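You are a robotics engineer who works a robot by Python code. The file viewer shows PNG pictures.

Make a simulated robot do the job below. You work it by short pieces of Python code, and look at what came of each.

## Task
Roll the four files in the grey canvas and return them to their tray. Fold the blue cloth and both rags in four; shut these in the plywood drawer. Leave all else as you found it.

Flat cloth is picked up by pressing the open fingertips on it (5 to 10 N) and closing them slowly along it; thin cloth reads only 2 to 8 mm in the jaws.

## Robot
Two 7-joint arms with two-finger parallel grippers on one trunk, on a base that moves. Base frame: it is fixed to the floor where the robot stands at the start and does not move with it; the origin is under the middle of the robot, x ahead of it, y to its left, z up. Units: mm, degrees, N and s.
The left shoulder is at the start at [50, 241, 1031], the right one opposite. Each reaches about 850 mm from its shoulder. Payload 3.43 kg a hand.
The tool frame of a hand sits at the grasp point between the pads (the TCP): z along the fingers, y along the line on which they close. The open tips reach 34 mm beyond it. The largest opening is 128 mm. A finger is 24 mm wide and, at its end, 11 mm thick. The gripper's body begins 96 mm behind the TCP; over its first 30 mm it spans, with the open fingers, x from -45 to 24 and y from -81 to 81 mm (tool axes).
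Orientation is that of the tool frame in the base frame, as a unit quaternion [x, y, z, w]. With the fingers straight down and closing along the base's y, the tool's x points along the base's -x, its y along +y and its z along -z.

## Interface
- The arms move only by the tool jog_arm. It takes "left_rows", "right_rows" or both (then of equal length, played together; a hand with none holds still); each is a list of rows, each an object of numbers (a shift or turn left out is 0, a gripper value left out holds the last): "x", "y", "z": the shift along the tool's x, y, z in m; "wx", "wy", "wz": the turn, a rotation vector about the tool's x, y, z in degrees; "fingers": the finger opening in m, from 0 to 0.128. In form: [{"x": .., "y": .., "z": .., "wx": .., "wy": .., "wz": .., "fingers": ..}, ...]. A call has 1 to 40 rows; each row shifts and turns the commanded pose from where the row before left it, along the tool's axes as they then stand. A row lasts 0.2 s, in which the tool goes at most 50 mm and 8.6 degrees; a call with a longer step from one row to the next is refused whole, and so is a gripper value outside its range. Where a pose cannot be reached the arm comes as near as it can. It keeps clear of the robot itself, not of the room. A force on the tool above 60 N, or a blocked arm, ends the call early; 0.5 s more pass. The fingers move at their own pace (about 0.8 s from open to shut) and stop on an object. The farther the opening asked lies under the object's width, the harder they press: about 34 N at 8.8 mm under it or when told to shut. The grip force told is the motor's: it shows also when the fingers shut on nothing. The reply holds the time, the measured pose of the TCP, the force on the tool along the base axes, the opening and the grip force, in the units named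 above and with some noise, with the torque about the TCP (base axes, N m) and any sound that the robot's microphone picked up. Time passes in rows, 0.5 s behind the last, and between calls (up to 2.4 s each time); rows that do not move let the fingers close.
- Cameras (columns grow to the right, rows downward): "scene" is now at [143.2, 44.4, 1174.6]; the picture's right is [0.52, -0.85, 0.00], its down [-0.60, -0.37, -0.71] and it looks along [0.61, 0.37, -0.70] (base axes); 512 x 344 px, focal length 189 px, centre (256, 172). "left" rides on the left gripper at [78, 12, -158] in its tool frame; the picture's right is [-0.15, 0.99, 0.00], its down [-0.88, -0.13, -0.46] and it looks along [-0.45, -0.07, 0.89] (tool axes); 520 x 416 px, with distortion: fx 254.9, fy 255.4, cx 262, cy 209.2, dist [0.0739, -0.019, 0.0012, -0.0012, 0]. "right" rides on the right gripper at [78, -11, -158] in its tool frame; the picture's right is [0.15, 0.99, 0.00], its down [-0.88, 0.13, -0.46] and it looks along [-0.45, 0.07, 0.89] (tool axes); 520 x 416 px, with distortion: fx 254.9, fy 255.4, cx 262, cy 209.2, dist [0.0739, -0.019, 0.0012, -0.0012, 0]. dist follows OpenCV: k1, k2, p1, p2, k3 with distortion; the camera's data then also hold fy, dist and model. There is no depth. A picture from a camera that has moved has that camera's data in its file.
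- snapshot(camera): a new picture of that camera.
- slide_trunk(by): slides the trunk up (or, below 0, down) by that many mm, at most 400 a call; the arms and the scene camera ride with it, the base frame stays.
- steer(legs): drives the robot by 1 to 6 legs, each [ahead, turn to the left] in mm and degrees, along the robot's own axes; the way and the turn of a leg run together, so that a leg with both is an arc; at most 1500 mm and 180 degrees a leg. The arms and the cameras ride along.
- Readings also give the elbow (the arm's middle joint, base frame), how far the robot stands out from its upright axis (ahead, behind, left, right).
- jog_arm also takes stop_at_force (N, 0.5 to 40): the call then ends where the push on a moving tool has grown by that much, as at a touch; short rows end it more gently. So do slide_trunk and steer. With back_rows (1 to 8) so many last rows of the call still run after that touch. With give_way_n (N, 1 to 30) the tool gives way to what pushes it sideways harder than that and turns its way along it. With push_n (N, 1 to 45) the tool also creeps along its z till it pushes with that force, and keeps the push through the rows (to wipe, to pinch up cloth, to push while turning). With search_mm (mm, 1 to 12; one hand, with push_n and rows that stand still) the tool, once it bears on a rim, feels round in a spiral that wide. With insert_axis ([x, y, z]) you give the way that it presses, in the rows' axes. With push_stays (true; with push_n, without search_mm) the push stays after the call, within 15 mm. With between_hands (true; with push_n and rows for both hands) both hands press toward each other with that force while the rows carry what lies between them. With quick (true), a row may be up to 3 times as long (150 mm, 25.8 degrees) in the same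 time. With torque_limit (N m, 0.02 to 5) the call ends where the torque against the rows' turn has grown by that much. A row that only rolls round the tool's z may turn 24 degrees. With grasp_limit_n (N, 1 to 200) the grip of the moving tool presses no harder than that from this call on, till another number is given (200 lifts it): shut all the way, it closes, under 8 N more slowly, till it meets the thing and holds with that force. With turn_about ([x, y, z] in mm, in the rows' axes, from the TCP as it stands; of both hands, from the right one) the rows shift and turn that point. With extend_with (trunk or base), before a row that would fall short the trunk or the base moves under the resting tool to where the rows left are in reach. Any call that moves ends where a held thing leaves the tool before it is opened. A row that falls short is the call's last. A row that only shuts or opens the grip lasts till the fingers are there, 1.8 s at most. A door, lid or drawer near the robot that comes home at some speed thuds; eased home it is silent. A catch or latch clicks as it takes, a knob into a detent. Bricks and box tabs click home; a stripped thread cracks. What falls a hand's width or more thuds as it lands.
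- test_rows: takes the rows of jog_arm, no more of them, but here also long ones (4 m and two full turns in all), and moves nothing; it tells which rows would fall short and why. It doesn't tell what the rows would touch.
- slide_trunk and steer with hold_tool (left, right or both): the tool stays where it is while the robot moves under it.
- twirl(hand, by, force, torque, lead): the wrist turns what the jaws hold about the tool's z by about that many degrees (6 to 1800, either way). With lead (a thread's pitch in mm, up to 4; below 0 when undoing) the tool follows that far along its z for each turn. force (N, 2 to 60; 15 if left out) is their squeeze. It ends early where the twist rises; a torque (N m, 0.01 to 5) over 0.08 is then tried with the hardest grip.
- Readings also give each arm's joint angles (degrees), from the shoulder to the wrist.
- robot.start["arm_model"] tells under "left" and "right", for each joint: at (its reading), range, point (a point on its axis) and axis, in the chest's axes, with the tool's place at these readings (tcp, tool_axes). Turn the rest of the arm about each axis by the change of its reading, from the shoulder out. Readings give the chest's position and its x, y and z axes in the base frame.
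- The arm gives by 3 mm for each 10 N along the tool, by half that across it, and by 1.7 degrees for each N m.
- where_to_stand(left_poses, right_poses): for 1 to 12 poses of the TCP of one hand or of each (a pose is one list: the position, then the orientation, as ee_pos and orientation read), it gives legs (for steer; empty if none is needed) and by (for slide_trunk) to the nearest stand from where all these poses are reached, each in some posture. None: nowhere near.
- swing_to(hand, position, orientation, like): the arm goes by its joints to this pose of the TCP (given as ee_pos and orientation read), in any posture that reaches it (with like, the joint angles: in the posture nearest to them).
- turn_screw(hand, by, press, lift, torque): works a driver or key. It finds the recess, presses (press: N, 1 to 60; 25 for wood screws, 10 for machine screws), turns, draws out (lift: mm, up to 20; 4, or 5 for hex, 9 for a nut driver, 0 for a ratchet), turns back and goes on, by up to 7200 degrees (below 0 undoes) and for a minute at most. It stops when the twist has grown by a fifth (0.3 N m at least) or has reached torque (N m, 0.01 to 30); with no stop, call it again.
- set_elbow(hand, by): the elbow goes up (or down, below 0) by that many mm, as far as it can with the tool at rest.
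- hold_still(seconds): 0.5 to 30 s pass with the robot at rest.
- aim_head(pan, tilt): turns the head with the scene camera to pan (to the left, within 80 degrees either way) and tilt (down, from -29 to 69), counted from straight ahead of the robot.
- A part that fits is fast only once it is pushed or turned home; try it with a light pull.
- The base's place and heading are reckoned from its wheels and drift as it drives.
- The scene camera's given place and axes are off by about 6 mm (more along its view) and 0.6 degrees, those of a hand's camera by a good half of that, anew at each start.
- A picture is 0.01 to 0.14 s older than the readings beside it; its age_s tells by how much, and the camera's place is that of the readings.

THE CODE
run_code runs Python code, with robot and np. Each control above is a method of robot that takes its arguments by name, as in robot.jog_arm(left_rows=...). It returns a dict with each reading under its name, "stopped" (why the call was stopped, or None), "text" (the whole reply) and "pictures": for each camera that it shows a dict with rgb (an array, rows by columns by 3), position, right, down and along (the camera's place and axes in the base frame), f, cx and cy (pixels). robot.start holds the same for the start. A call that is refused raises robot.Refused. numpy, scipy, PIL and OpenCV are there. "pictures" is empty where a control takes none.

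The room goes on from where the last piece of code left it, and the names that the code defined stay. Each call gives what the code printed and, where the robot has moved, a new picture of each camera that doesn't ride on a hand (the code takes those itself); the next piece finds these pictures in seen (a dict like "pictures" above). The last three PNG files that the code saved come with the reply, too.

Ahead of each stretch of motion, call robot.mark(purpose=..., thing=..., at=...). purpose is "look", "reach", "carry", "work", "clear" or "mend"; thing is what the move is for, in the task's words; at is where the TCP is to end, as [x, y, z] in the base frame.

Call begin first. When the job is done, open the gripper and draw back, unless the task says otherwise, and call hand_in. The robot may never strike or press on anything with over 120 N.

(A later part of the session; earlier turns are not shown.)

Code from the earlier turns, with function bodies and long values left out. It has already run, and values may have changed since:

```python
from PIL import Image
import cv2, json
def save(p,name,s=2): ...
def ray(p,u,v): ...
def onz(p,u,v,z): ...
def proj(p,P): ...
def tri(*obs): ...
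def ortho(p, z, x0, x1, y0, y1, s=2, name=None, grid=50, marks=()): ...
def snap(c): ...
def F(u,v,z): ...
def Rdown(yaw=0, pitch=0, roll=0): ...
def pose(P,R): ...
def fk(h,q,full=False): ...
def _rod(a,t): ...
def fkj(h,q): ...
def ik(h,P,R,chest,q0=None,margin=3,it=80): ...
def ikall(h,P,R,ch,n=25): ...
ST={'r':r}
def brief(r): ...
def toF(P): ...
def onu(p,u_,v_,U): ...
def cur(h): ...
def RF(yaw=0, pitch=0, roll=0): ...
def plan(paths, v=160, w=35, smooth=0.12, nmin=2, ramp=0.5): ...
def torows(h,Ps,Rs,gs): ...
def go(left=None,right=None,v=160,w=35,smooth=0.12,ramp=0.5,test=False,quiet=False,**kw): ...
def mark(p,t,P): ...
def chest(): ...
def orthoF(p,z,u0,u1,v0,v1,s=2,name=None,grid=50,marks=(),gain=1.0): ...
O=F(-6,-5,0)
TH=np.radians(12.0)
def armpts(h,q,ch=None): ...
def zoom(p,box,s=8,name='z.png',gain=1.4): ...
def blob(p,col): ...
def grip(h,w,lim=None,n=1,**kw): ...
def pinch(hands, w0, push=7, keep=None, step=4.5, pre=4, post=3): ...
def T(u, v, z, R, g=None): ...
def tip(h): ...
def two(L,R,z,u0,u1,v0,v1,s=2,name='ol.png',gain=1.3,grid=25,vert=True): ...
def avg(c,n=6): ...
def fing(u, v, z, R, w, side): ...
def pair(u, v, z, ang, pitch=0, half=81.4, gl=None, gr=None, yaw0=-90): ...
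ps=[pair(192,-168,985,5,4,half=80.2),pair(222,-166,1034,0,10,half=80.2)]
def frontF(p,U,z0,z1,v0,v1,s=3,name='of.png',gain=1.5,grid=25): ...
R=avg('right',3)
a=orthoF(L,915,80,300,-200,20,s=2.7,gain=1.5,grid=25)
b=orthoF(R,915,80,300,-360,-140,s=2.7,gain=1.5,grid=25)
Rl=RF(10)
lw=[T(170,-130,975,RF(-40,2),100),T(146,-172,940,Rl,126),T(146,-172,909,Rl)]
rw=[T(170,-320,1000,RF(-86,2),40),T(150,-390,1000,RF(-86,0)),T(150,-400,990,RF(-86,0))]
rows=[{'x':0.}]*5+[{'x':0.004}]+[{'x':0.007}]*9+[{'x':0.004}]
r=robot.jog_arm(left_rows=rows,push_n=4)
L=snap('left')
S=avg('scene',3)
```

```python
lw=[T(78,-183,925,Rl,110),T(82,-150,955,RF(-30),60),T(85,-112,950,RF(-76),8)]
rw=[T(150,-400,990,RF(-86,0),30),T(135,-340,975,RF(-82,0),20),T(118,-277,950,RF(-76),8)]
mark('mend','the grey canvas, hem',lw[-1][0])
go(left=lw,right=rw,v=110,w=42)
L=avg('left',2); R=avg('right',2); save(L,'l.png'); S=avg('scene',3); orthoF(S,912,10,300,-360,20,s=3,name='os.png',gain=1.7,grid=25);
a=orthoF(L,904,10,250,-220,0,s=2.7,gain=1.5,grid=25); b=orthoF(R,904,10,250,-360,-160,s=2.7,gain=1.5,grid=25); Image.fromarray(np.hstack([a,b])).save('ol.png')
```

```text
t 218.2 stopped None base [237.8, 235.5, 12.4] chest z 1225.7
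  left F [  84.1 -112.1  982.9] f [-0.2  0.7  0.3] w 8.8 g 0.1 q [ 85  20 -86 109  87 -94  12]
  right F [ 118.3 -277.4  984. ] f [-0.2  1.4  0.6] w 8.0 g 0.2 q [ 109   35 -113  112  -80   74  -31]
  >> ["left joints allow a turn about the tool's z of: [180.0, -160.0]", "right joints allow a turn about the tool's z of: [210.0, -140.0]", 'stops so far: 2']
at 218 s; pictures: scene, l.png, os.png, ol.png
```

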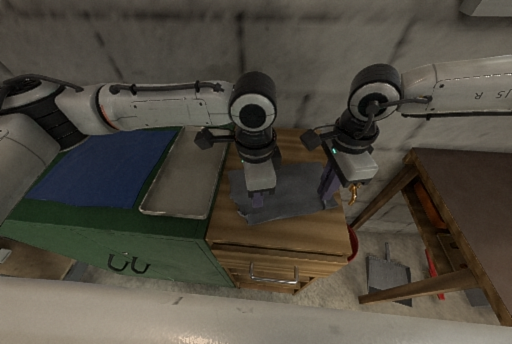

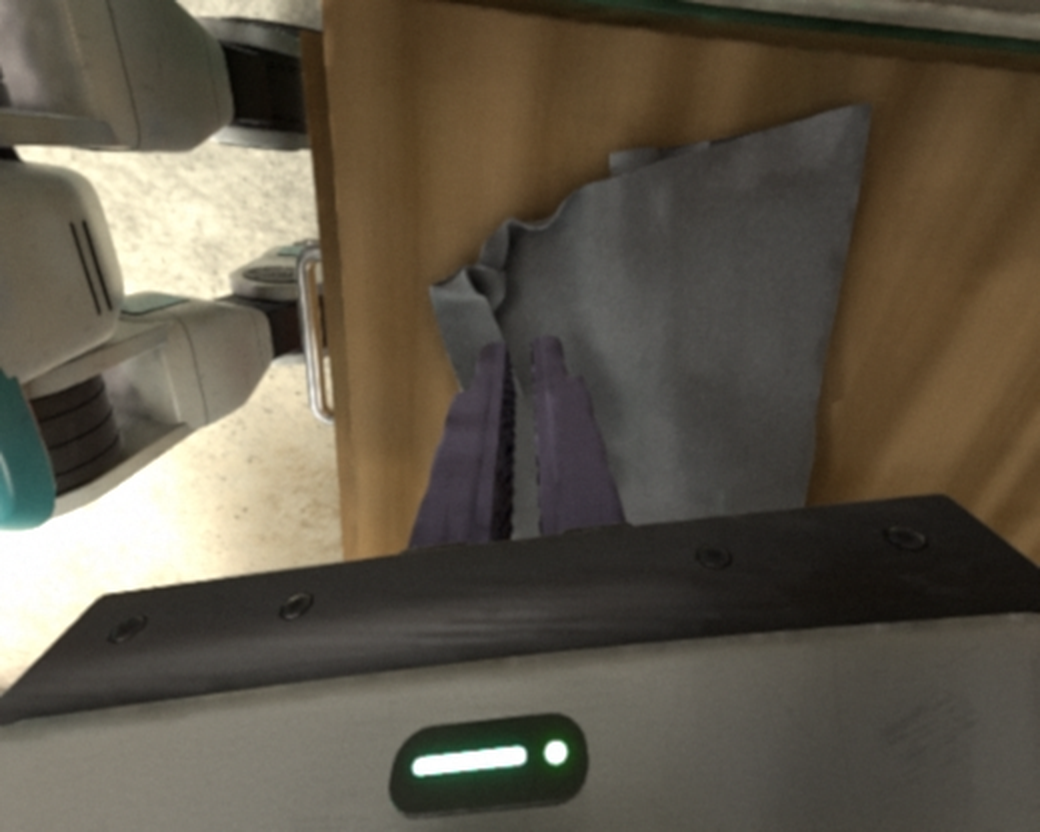

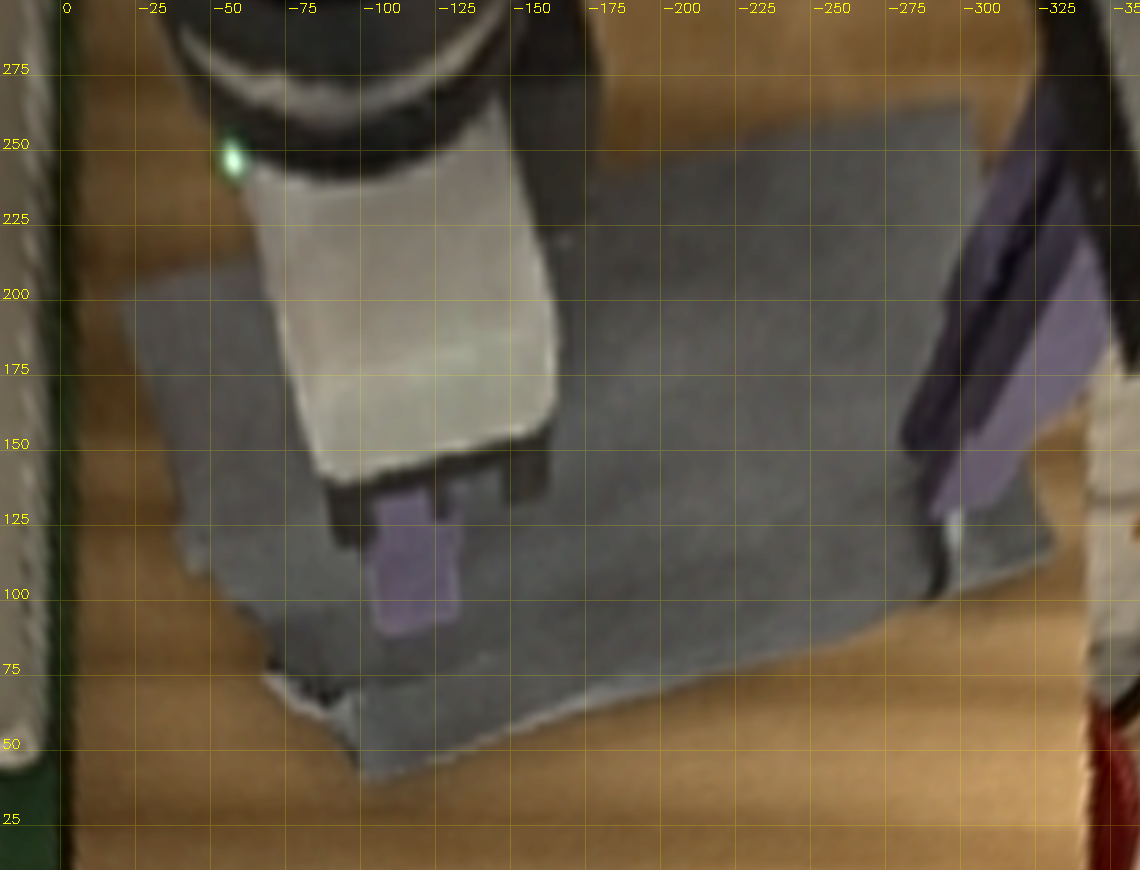

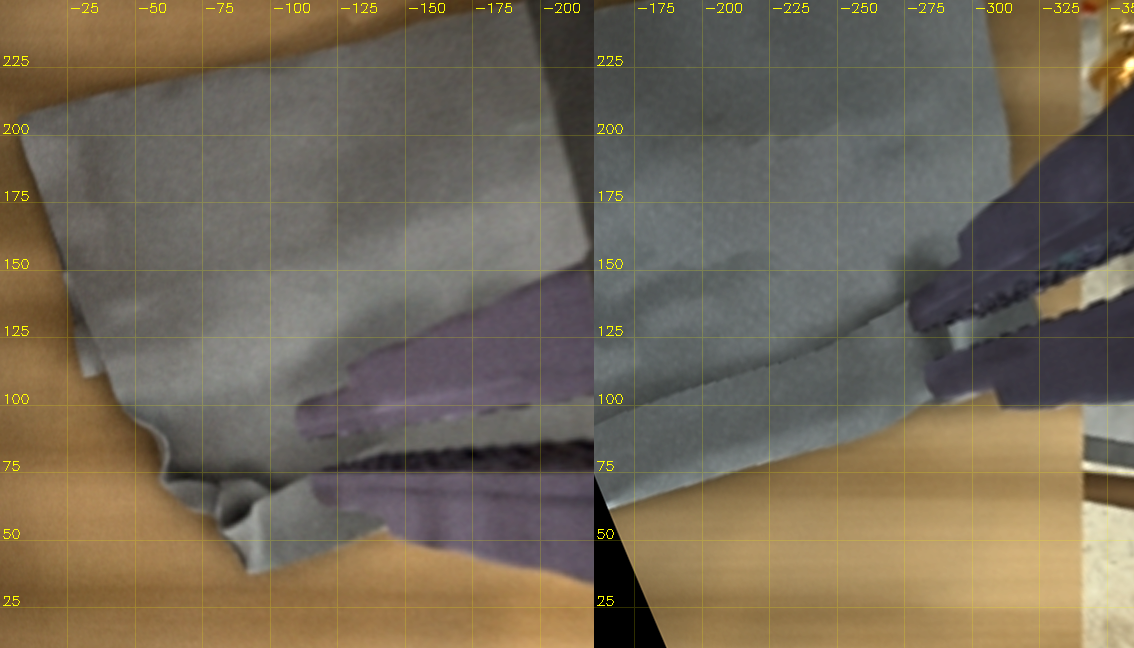

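```python
Rq=RF(-72)
go(left=[T(79,-118,925,Rq),T(79,-118,907,Rq)],right=[T(141,-270,925,Rq),T(141,-270,907,Rq)],v=60,quiet=True)
def spread(hands,w0,w1,anchor,push=4,n=11,pre=4):
    kw={}
    for h in hands:
        ws=np.linspace(w0,w1[h],n+1)
        kw[h+'_rows']=[{'x':0.}]*pre+[{'y':float(-anchor[h]*(ws[i+1]-ws[i])/2000),'fingers':float(ws[i+1]/1000)} for i in range(n)]+[{'x':0.}]
    r=robot.jog_arm(**kw,push_n=push); brief(r); return r
spread(['left','right'],8,{'left':66,'right':80},{'left':1,'right':1})
print(tip('left'),tip('right'))
L=avg('left',2); R=avg('right',2); save(L,'l.png'); save(R,'r.png'); S=avg('scene',3); orthoF(S,905,-10,300,-360,20,s=3,name='os.png',gain=1.7,grid=25);
```

```text
t 223.5 stopped None base [237.8, 235.5, 12.4] chest z 1225.7
  left F [  53.3 -126.3  936.1] f [0.6 1.9 4.2] w 65.5 g 0.0 q [ 80  18 -90 112  80 -91  22]
  right F [ 105.8 -280.9  936.6] f [2.3 0.9 1.8] w 80.1 g 0.0 q [ 103   36 -116  115  -88   69  -32]
  >> ["left joints allow a turn about the tool's z of: [190.0, -160.0]", "right joints allow a turn about the tool's z of: [200.0, -140.0]", 'stops so far: 2']
[  53.3 -126.4  902.1] [ 105.9 -280.9  902.6]
at 223 s; pictures: scene, l.png, r.png, os.png
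```

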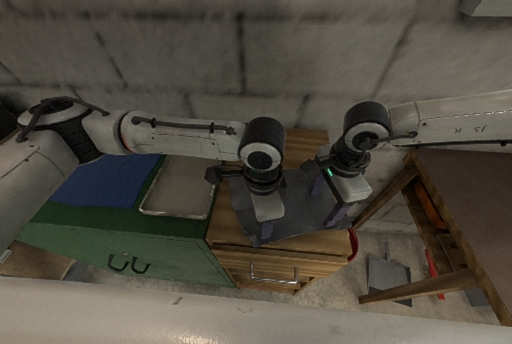

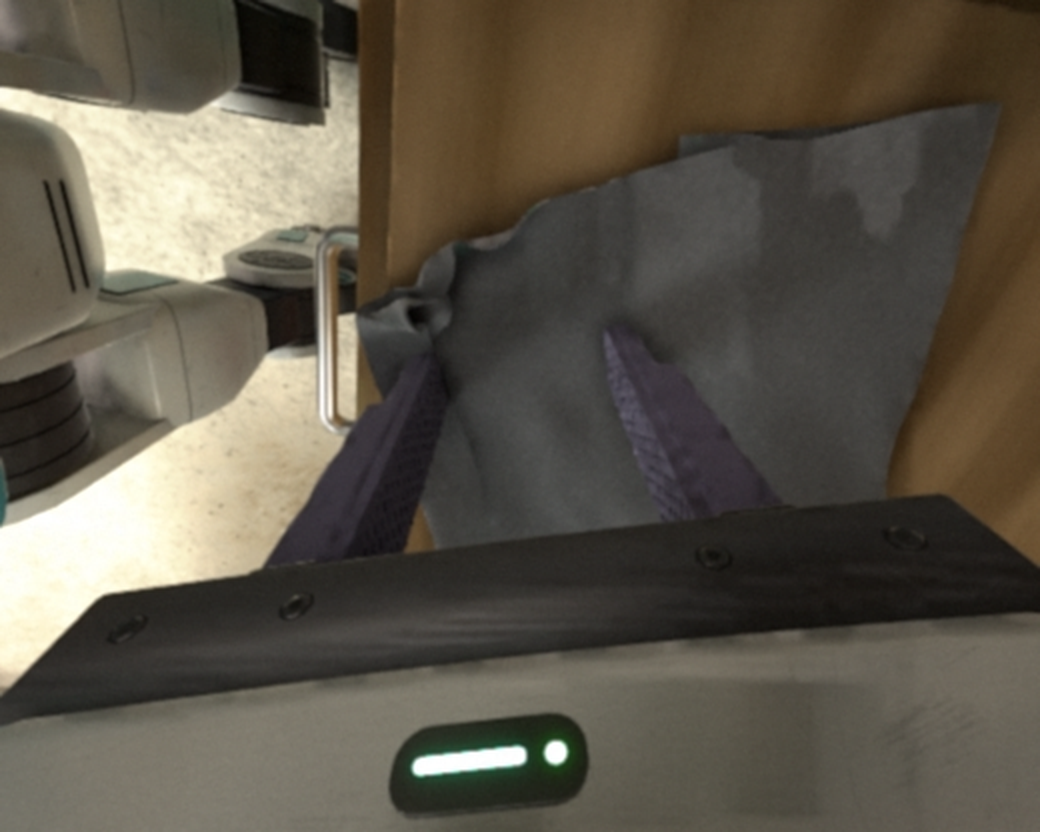

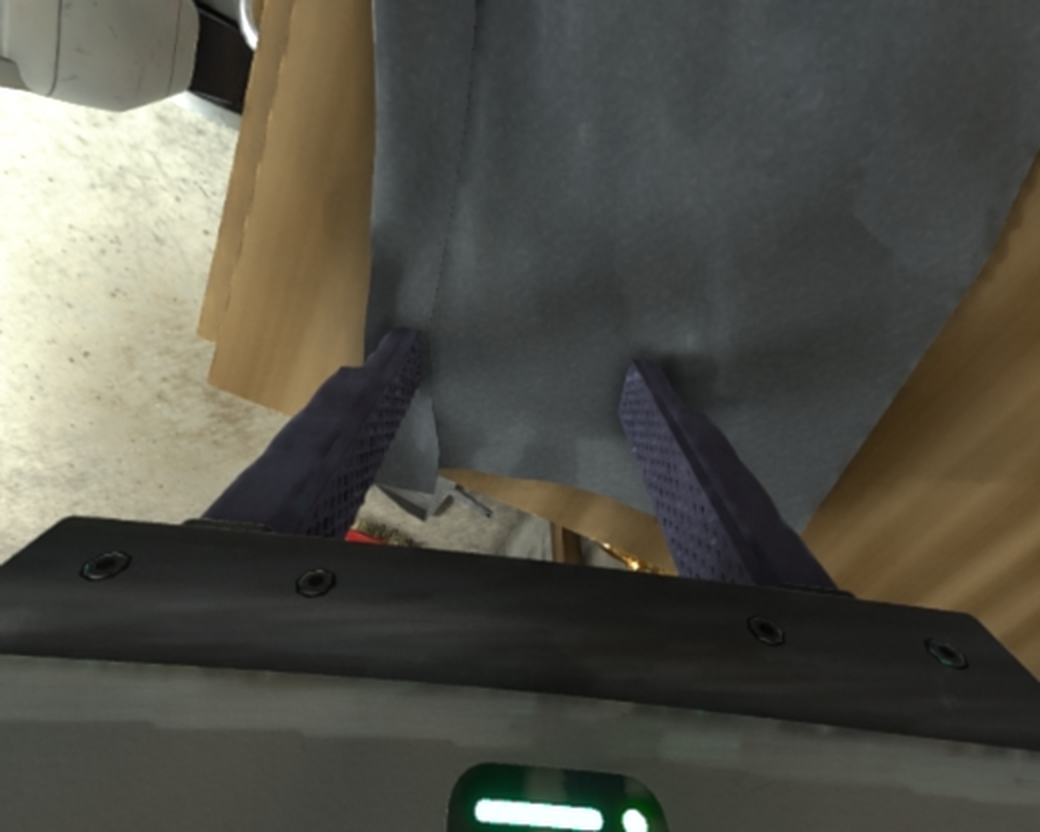

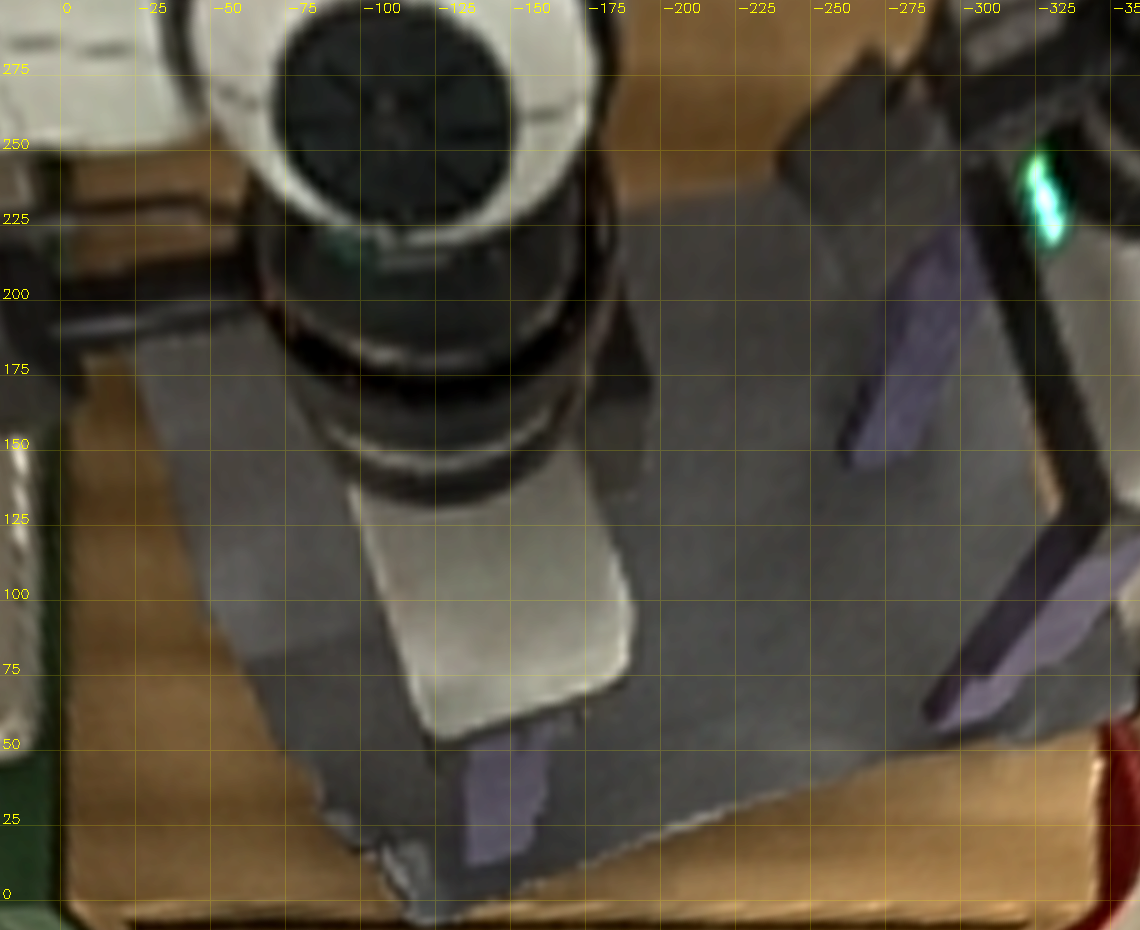

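```python
mark('mend','the grey canvas, corners',T(15,-105,945,Rq)[0])
lw=[T(53,-126,925,Rq,60),T(30,-118,948,Rq,50)]
rw=[T(106,-281,925,Rq,60),T(85,-325,948,Rq,50)]
go(left=lw,right=rw,v=70,w=42)
L2=avg('left',3); R2=avg('right',3); S2=avg('scene',4)
zoom(L2,(190,90,330,230),s=7,name='zl.png',gain=1.7); zoom(R2,(190,110,330,250),s=7,name='zr.png',gain=1.6)
a=orthoF(L2,904,-30,120,-180,-30,s=4,gain=1.6,grid=25); b=orthoF(R2,904,10,160,-390,-240,s=4,gain=1.5,grid=25); Image.fromarray(np.hstack([a,b])).save('ol.png')
```

```text
t 225.3 stopped None base [237.8, 235.5, 12.4] chest z 1225.7
  left F [  28.3 -118.3  979.8] f [ 1.2 -1.   1. ] w 49.7 g 0.1 q [ 83  18 -86 119  85 -95  27]
  right F [  85.5 -325.2  981.7] f [-1.7  0.5  1.5] w 50.0 g 0.0 q [ 109   47 -114  122  -84   75  -35]
  >> ["left joints allow a turn about the tool's z of: [200.0, -140.0]", "right joints allow a turn about the tool's z of: [210.0, -130.0]", 'stops so far: 2']
at 225 s; pictures: scene, zl.png, zr.png, ol.png
```

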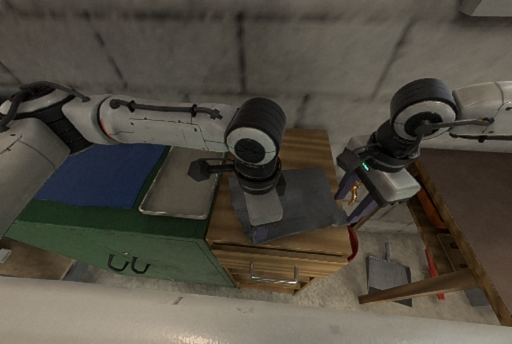

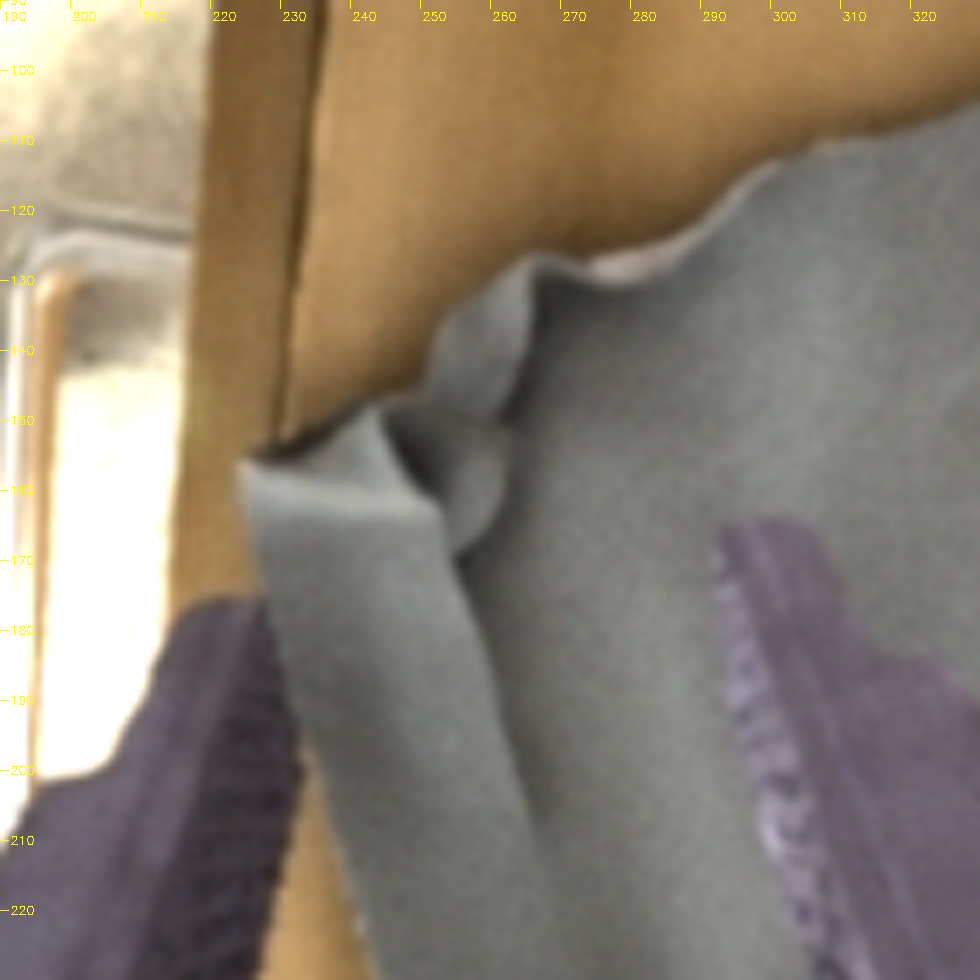

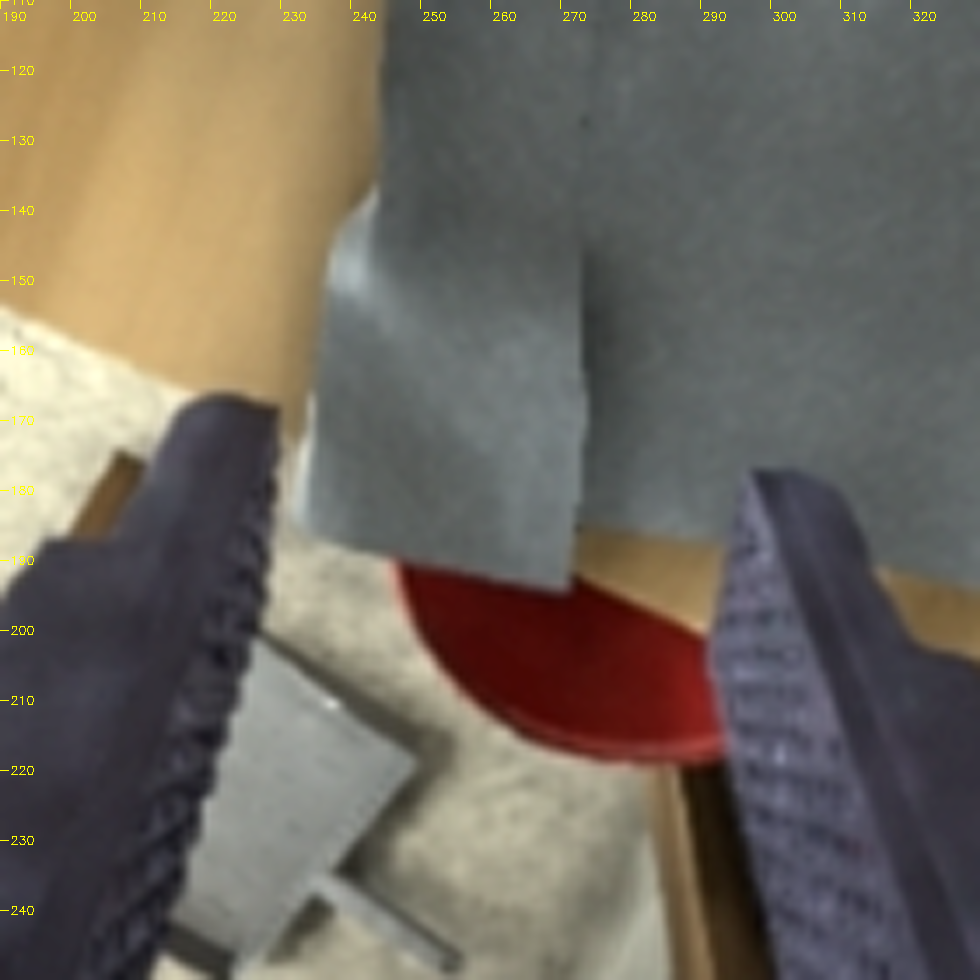

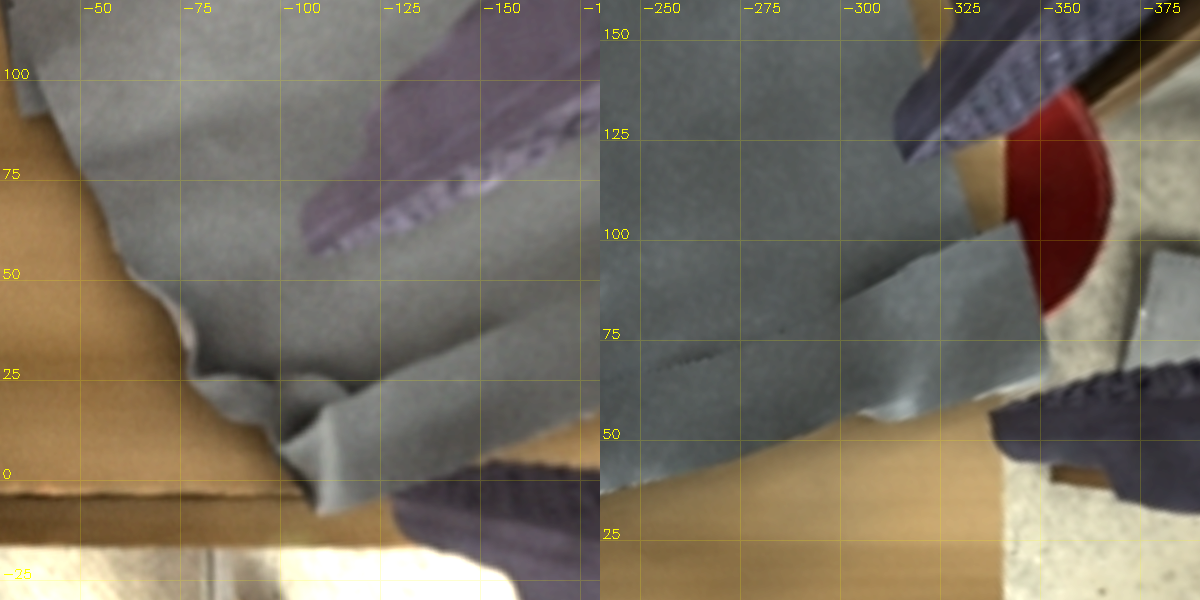

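```python
Rq=RF(-71)
go(left=[T(21,-138,925,Rq,40),T(21,-138,903,Rq)],right=[T(78,-312,925,Rq,50),T(78,-312,903.3,Rq)],v=50,quiet=True)
print(tip('left'),tip('right'),ST['r']['left_wrist_force'],ST['r']['right_wrist_force'])
def close_keep(h_w,keep,n=7,post=2,**kw):
    rows={}
    for h,w0 in h_w.items():
        ws=np.linspace(w0,0,n+1); k=keep.get(h,0)
        rows[h+'_rows']=[{'y':float(k*(ws[i]-max(ws[i+1],3))/2000),'fingers':float(ws[i+1]/1000)} for i in range(n)]+[{'fingers':0.}]*post
    r=robot.jog_arm(**rows,**kw); brief(r); return r
close_keep({'left':40,'right':50},{'left':-0.5,'right':-0.5})
L=avg('left',2); R=avg('right',2); save(L,'l.png'); save(R,'r.png')
```

```text
[  21.2 -138.9  902.8] [  77.5 -312.1  902.7] [-0.8, 0.3, 2.1] [0.3, -0.3, 0.2]
t 229.5 stopped None base [237.8, 235.4, 12.4] chest z 1224.2
  left F [  12.7 -141.9  940. ] f [-1.   0.8  8. ] w 2.4 g 33.8 q [ 79  14 -90 118  79 -92  31]
  right F [  66.  -315.3  937.7] f [-0.3  0.   3.2] w 6.6 g 28.7 q [ 105   44 -118  125  -91   70  -30]
  >> ["left joints allow a turn about the tool's z of: [200.0, -150.0]", "right joints allow a turn about the tool's z of: [200.0, -140.0]", 'stops so far: 2']
at 230 s; pictures: scene, l.png, r.png
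```

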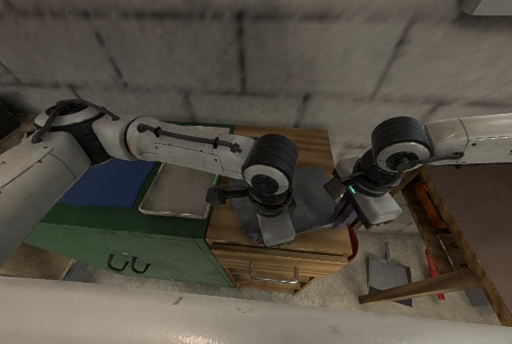

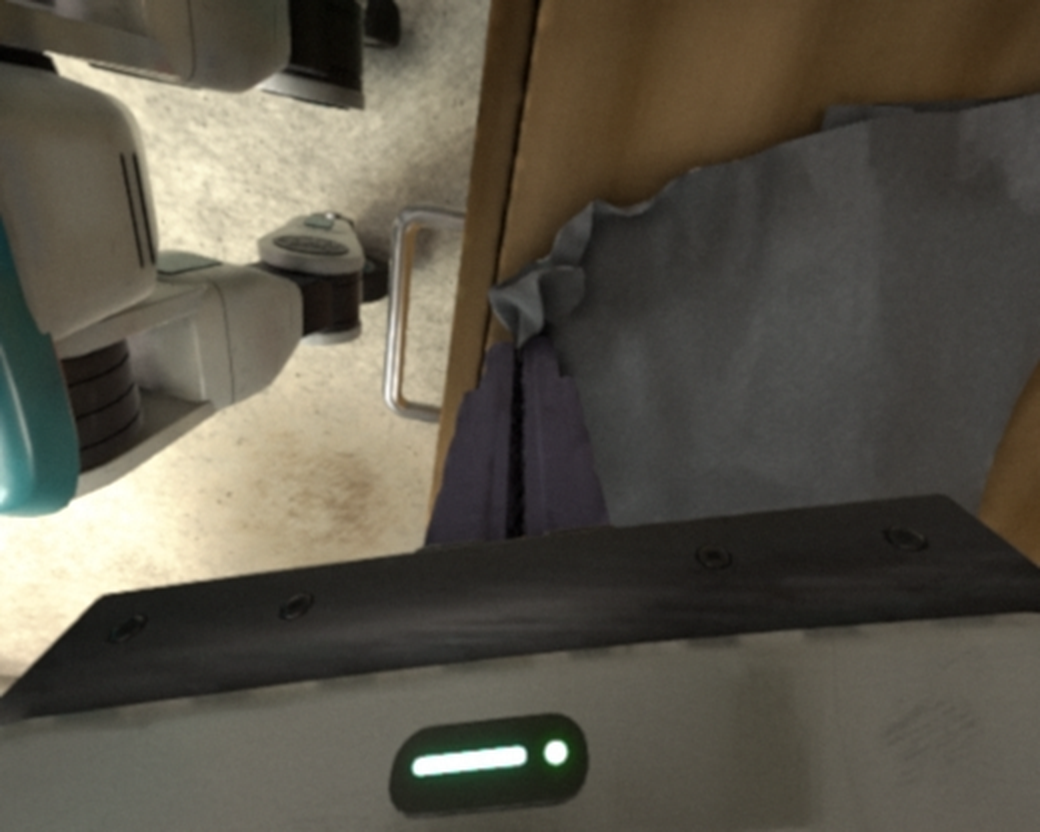

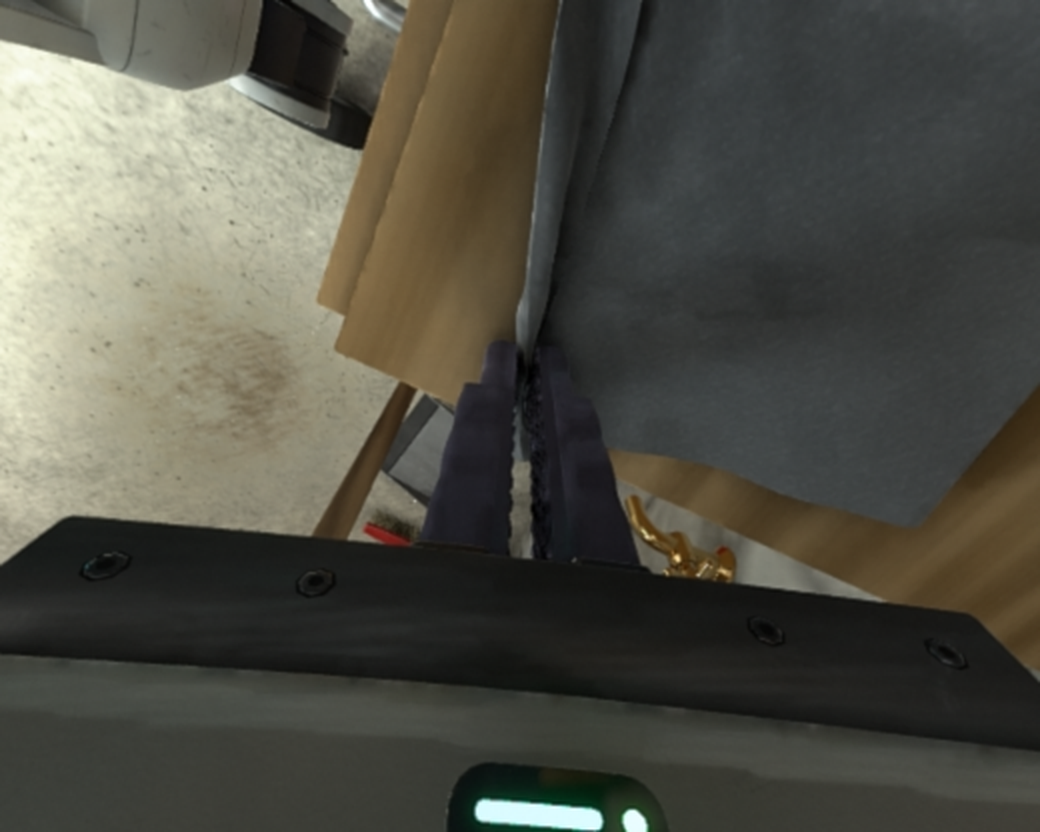

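```python
Rq=RF(-78,0)
lw=[T(15,-140,925,RF(-72,0)),T(55,-122,1010,RF(-75,8)),T(120,-100,1065,RF(-78,18)),T(185,-84,1085,RF(-78,25))]
rw=[T(68,-313,925,RF(-72,0)),T(100,-299,1003,RF(-75,8)),T(160,-281,1053,RF(-78,18)),T(224,-267,1072,RF(-78,25))]
t=go(left=lw,right=rw,test=True,v=90,w=20)
if 'every row is in reach' in t['text']:
    go(left=lw,right=rw,v=90,w=20,smooth=0.25)
    L=avg('left',2); R=avg('right',2); save(L,'l.png'); save(R,'r.png'); S=avg('scene',4); zoom(S,(190,90,390,240),s=5,gain=1.7)
```

```text
18 rows; every row is in reach
t 233.6 stopped None base [237.8, 235.5, 12.4] chest z 1225.7
  left F [ 171.3  -84.9 1112.8] f [ 1.6 -3.4 -0.7] w 2.4 g 33.8 q [101  25 -82 111  79 -96   6]
  right F [ 210.2 -266.8 1101.8] f [-2.4  3.6  1. ] w 3.1 g 34.4 q [ 120   35 -108  111  -92   74  -26]
  >> ["left joints allow a turn about the tool's z of: [180.0, -170.0]", "right joints allow a turn about the tool's z of: [200.0, -140.0]", 'stops so far: 2']
  ! left off by [ 0.8 -0.8 -3. ]
at 235 s; pictures: scene, l.png, r.png, z.png
```

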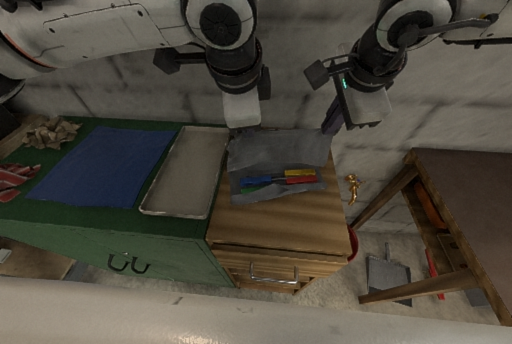

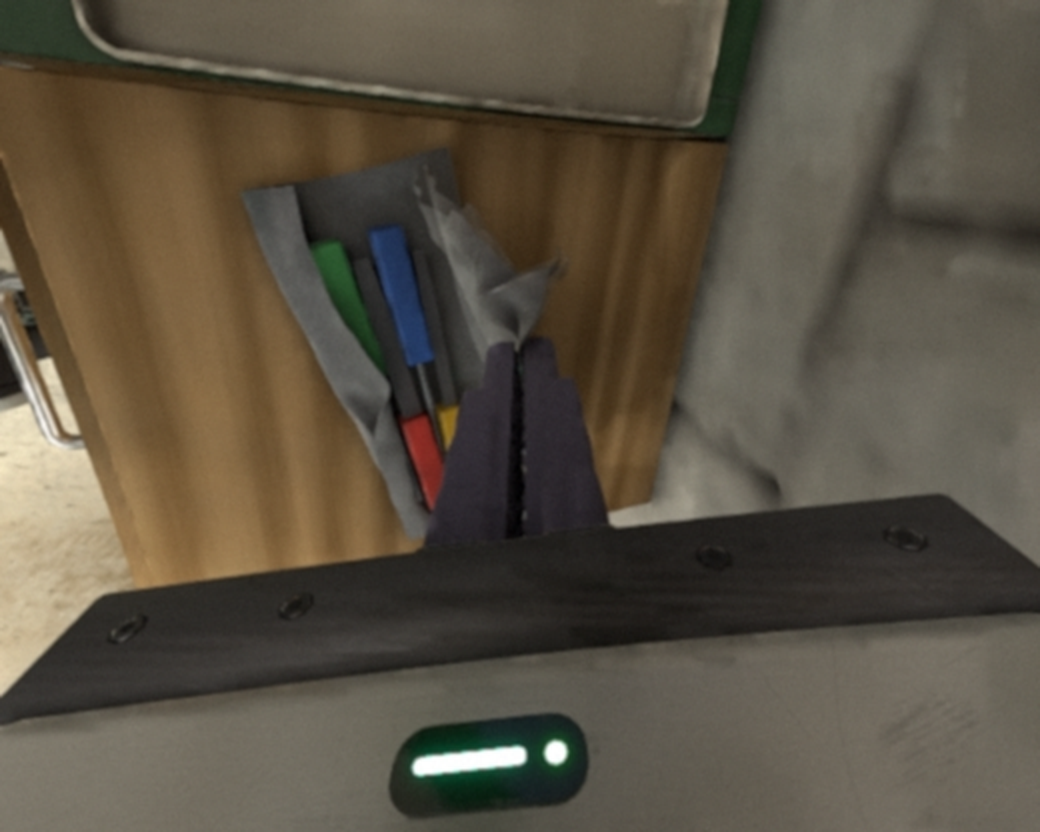

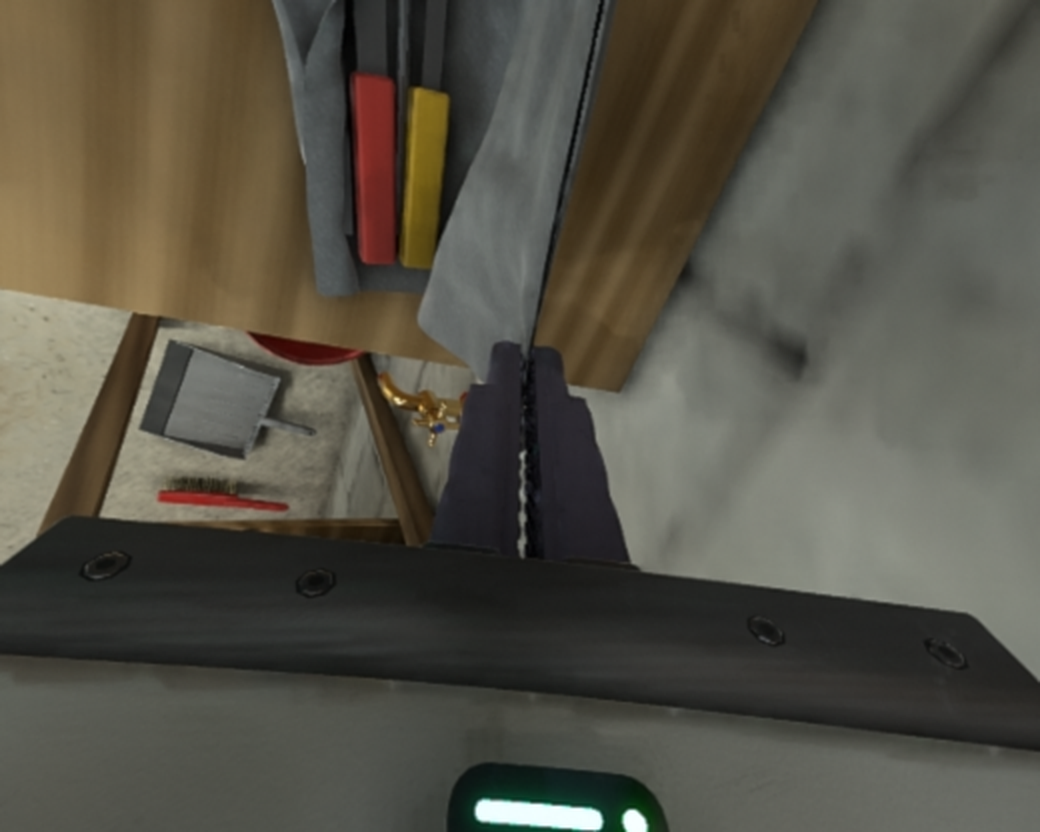

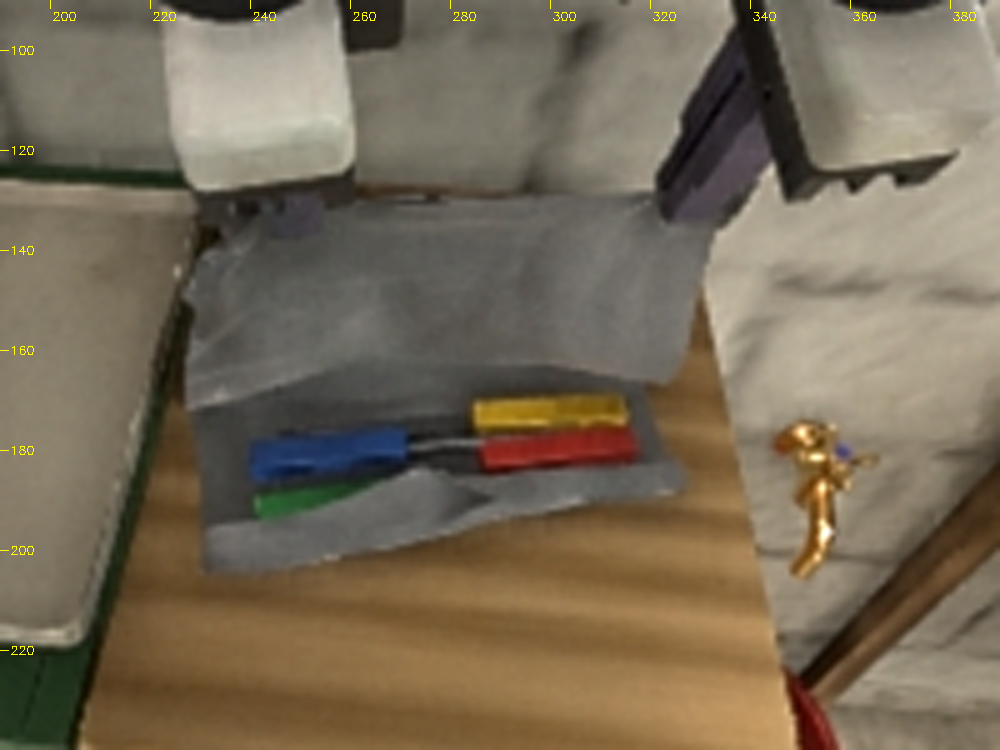

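```python
lw=[T(270,-76,1040,RF(-82,28)),T(350,-70,970,RF(-84,30)),T(400,-68,914,RF(-85,30))]
rw=[T(300,-259,1030,RF(-82,28)),T(368,-255,965,RF(-84,30)),T(410,-254,914,RF(-85,30))]
t=go(left=lw,right=rw,test=True,v=90,w=20)
if 'every row is in reach' in t['text']:
    go(left=lw,right=rw,v=90,w=20,smooth=0.25,quiet=True)
    grip('both',22)
    lw=[T(385,-68,950,RF(-85,28)),T(250,-75,985,RF(-80,10),40),T(120,-80,955,RF(-76,0),40)]
    rw=[T(395,-254,950,RF(-85,28)),T(280,-255,985,RF(-80,10),40),T(163,-255,955,RF(-76,0),40)]
    mark('mend','the grey canvas, inner flap',lw[-1][0])
    go(left=lw,right=rw,v=130,w=30,smooth=0.2)
    L=avg('left',2); R=avg('right',2); save(L,'l.png'); S=avg('scene',3); orthoF(S,908,50,450,-360,20,s=2.5,name='os.png',gain=1.7,grid=25);
    a=orthoF(L,908,60,260,-190,10,s=3.2,gain=1.5,grid=25); b=orthoF(R,908,60,260,-340,-160,s=3.2,gain=1.5,grid=25); Image.fromarray(np.hstack([a,b])).save('ol.png')
```

```text
18 rows; every row is in reach
t 239.6 stopped None base [237.8, 235.4, 12.4] chest z 1225.1
  left F [383.6 -65.9 944. ] f [0.7 0.  0.5] w 22.4 g 0.2 q [ 84  13 -94  64  61 -65 -26]
  right F [ 393.7 -256.7  943.4] f [0.5 1.3 1.1] w 22.0 g 0.1 q [  94   16 -113   66 -105   54  -35]
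  >> ["left joints allow a turn about the tool's z of: [150.0, -240.0]", "right joints allow a turn about the tool's z of: [210.0, -130.0]", 'stops so far: 2']
t 242.9 stopped None base [237.8, 235.5, 12.4] chest z 1224.9
  left F [119.4 -80.3 989.2] f [0.8 0.3 1.2] w 39.5 g 0.1 q [ 88  25 -88 105  89 -92   4]
  right F [ 162.3 -254.3  988.5] f [-0.2  0.2  0.6] w 40.2 g 0.0 q [ 105   29 -109  101  -79   77  -36]
  >> ["left joints allow a turn about the tool's z of: [170.0, -170.0]", "right joints allow a turn about the tool's z of: [220.0, -130.0]", 'stops so far: 2']
at 243 s; pictures: scene, l.png, os.png, ol.png
```

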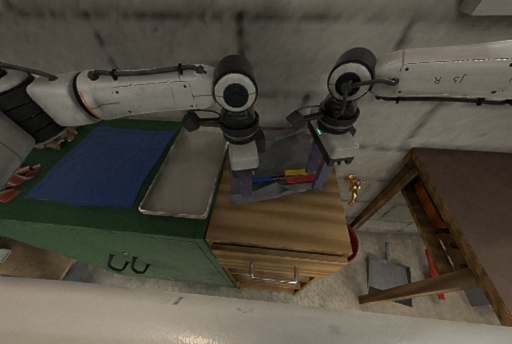

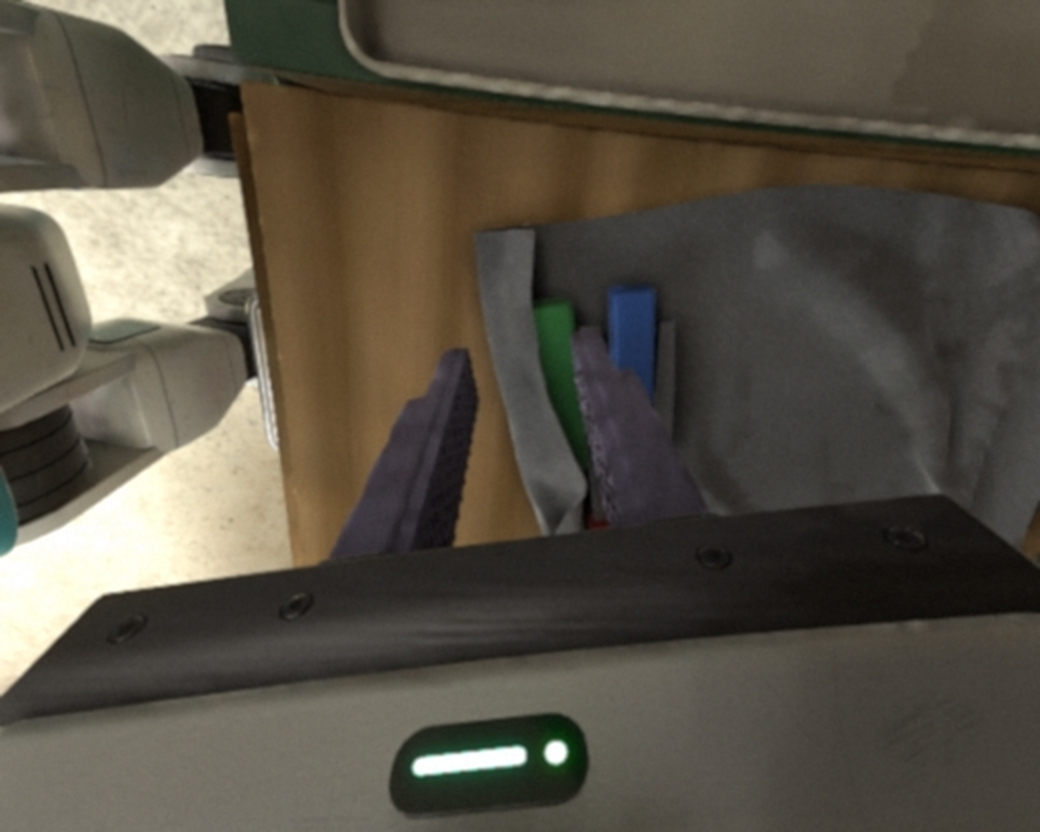

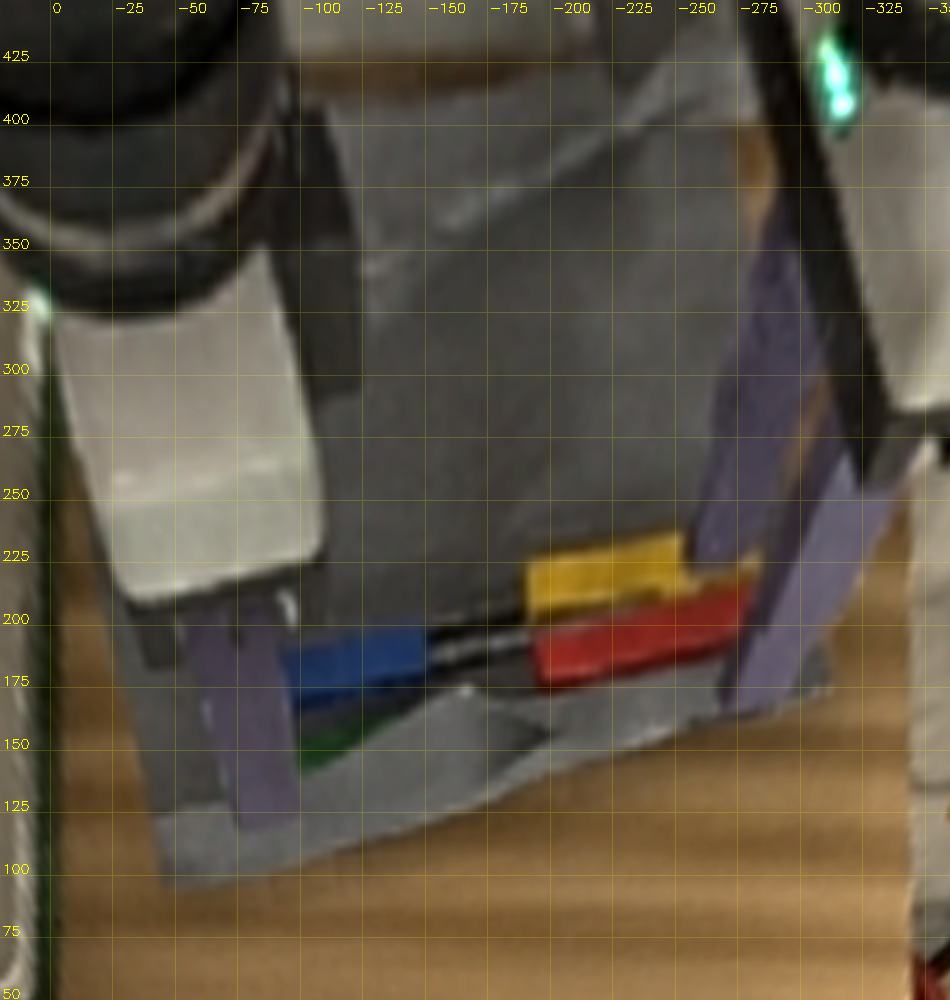

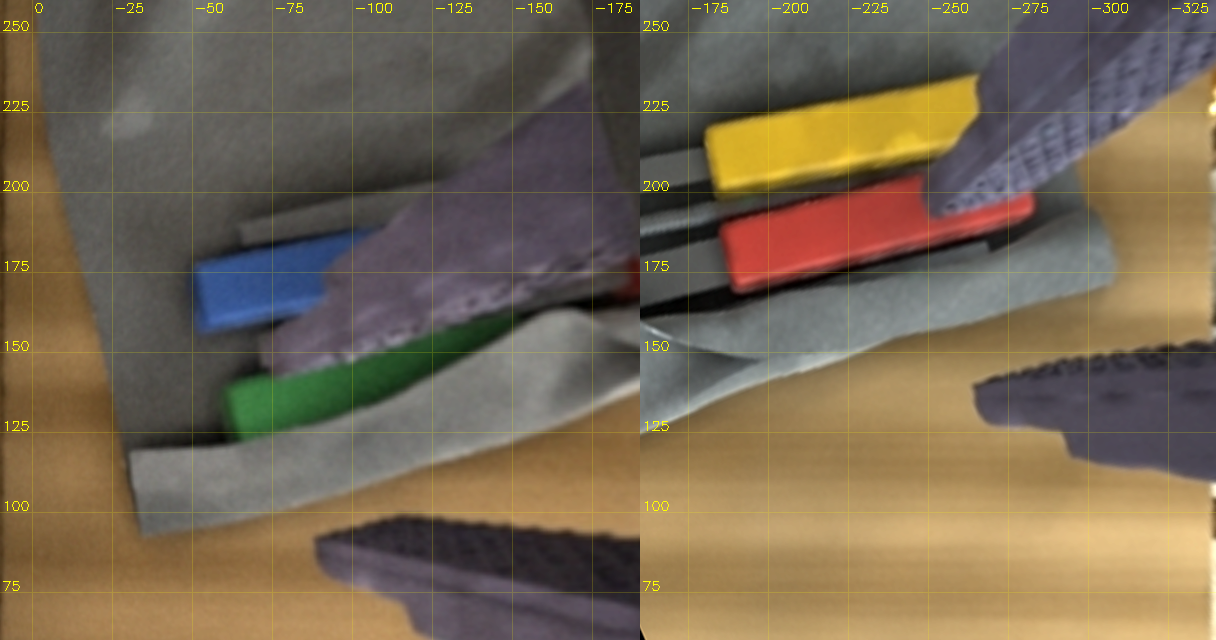

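```python
a=orthoF(L,915,80,220,-170,-20,s=4.5,gain=1.5,grid=10); b=orthoF(R,912,120,260,-320,-170,s=4.5,gain=1.5,grid=10); Image.fromarray(np.hstack([a,b])).save('ol.png')
a=orthoF(L,903,80,220,-170,-20,s=4.5,gain=1.5,grid=10); b=orthoF(R,903,120,260,-320,-170,s=4.5,gain=1.5,grid=10); Image.fromarray(np.hstack([a,b])).save('ol2.png')
print(toF(L['position']),toF(R['position']))
```

```text
[ 111.6   -1.6 1147.9] [ 132.7 -181.7 1146.5]
at 243 s; pictures: ol.png, ol2.png
```

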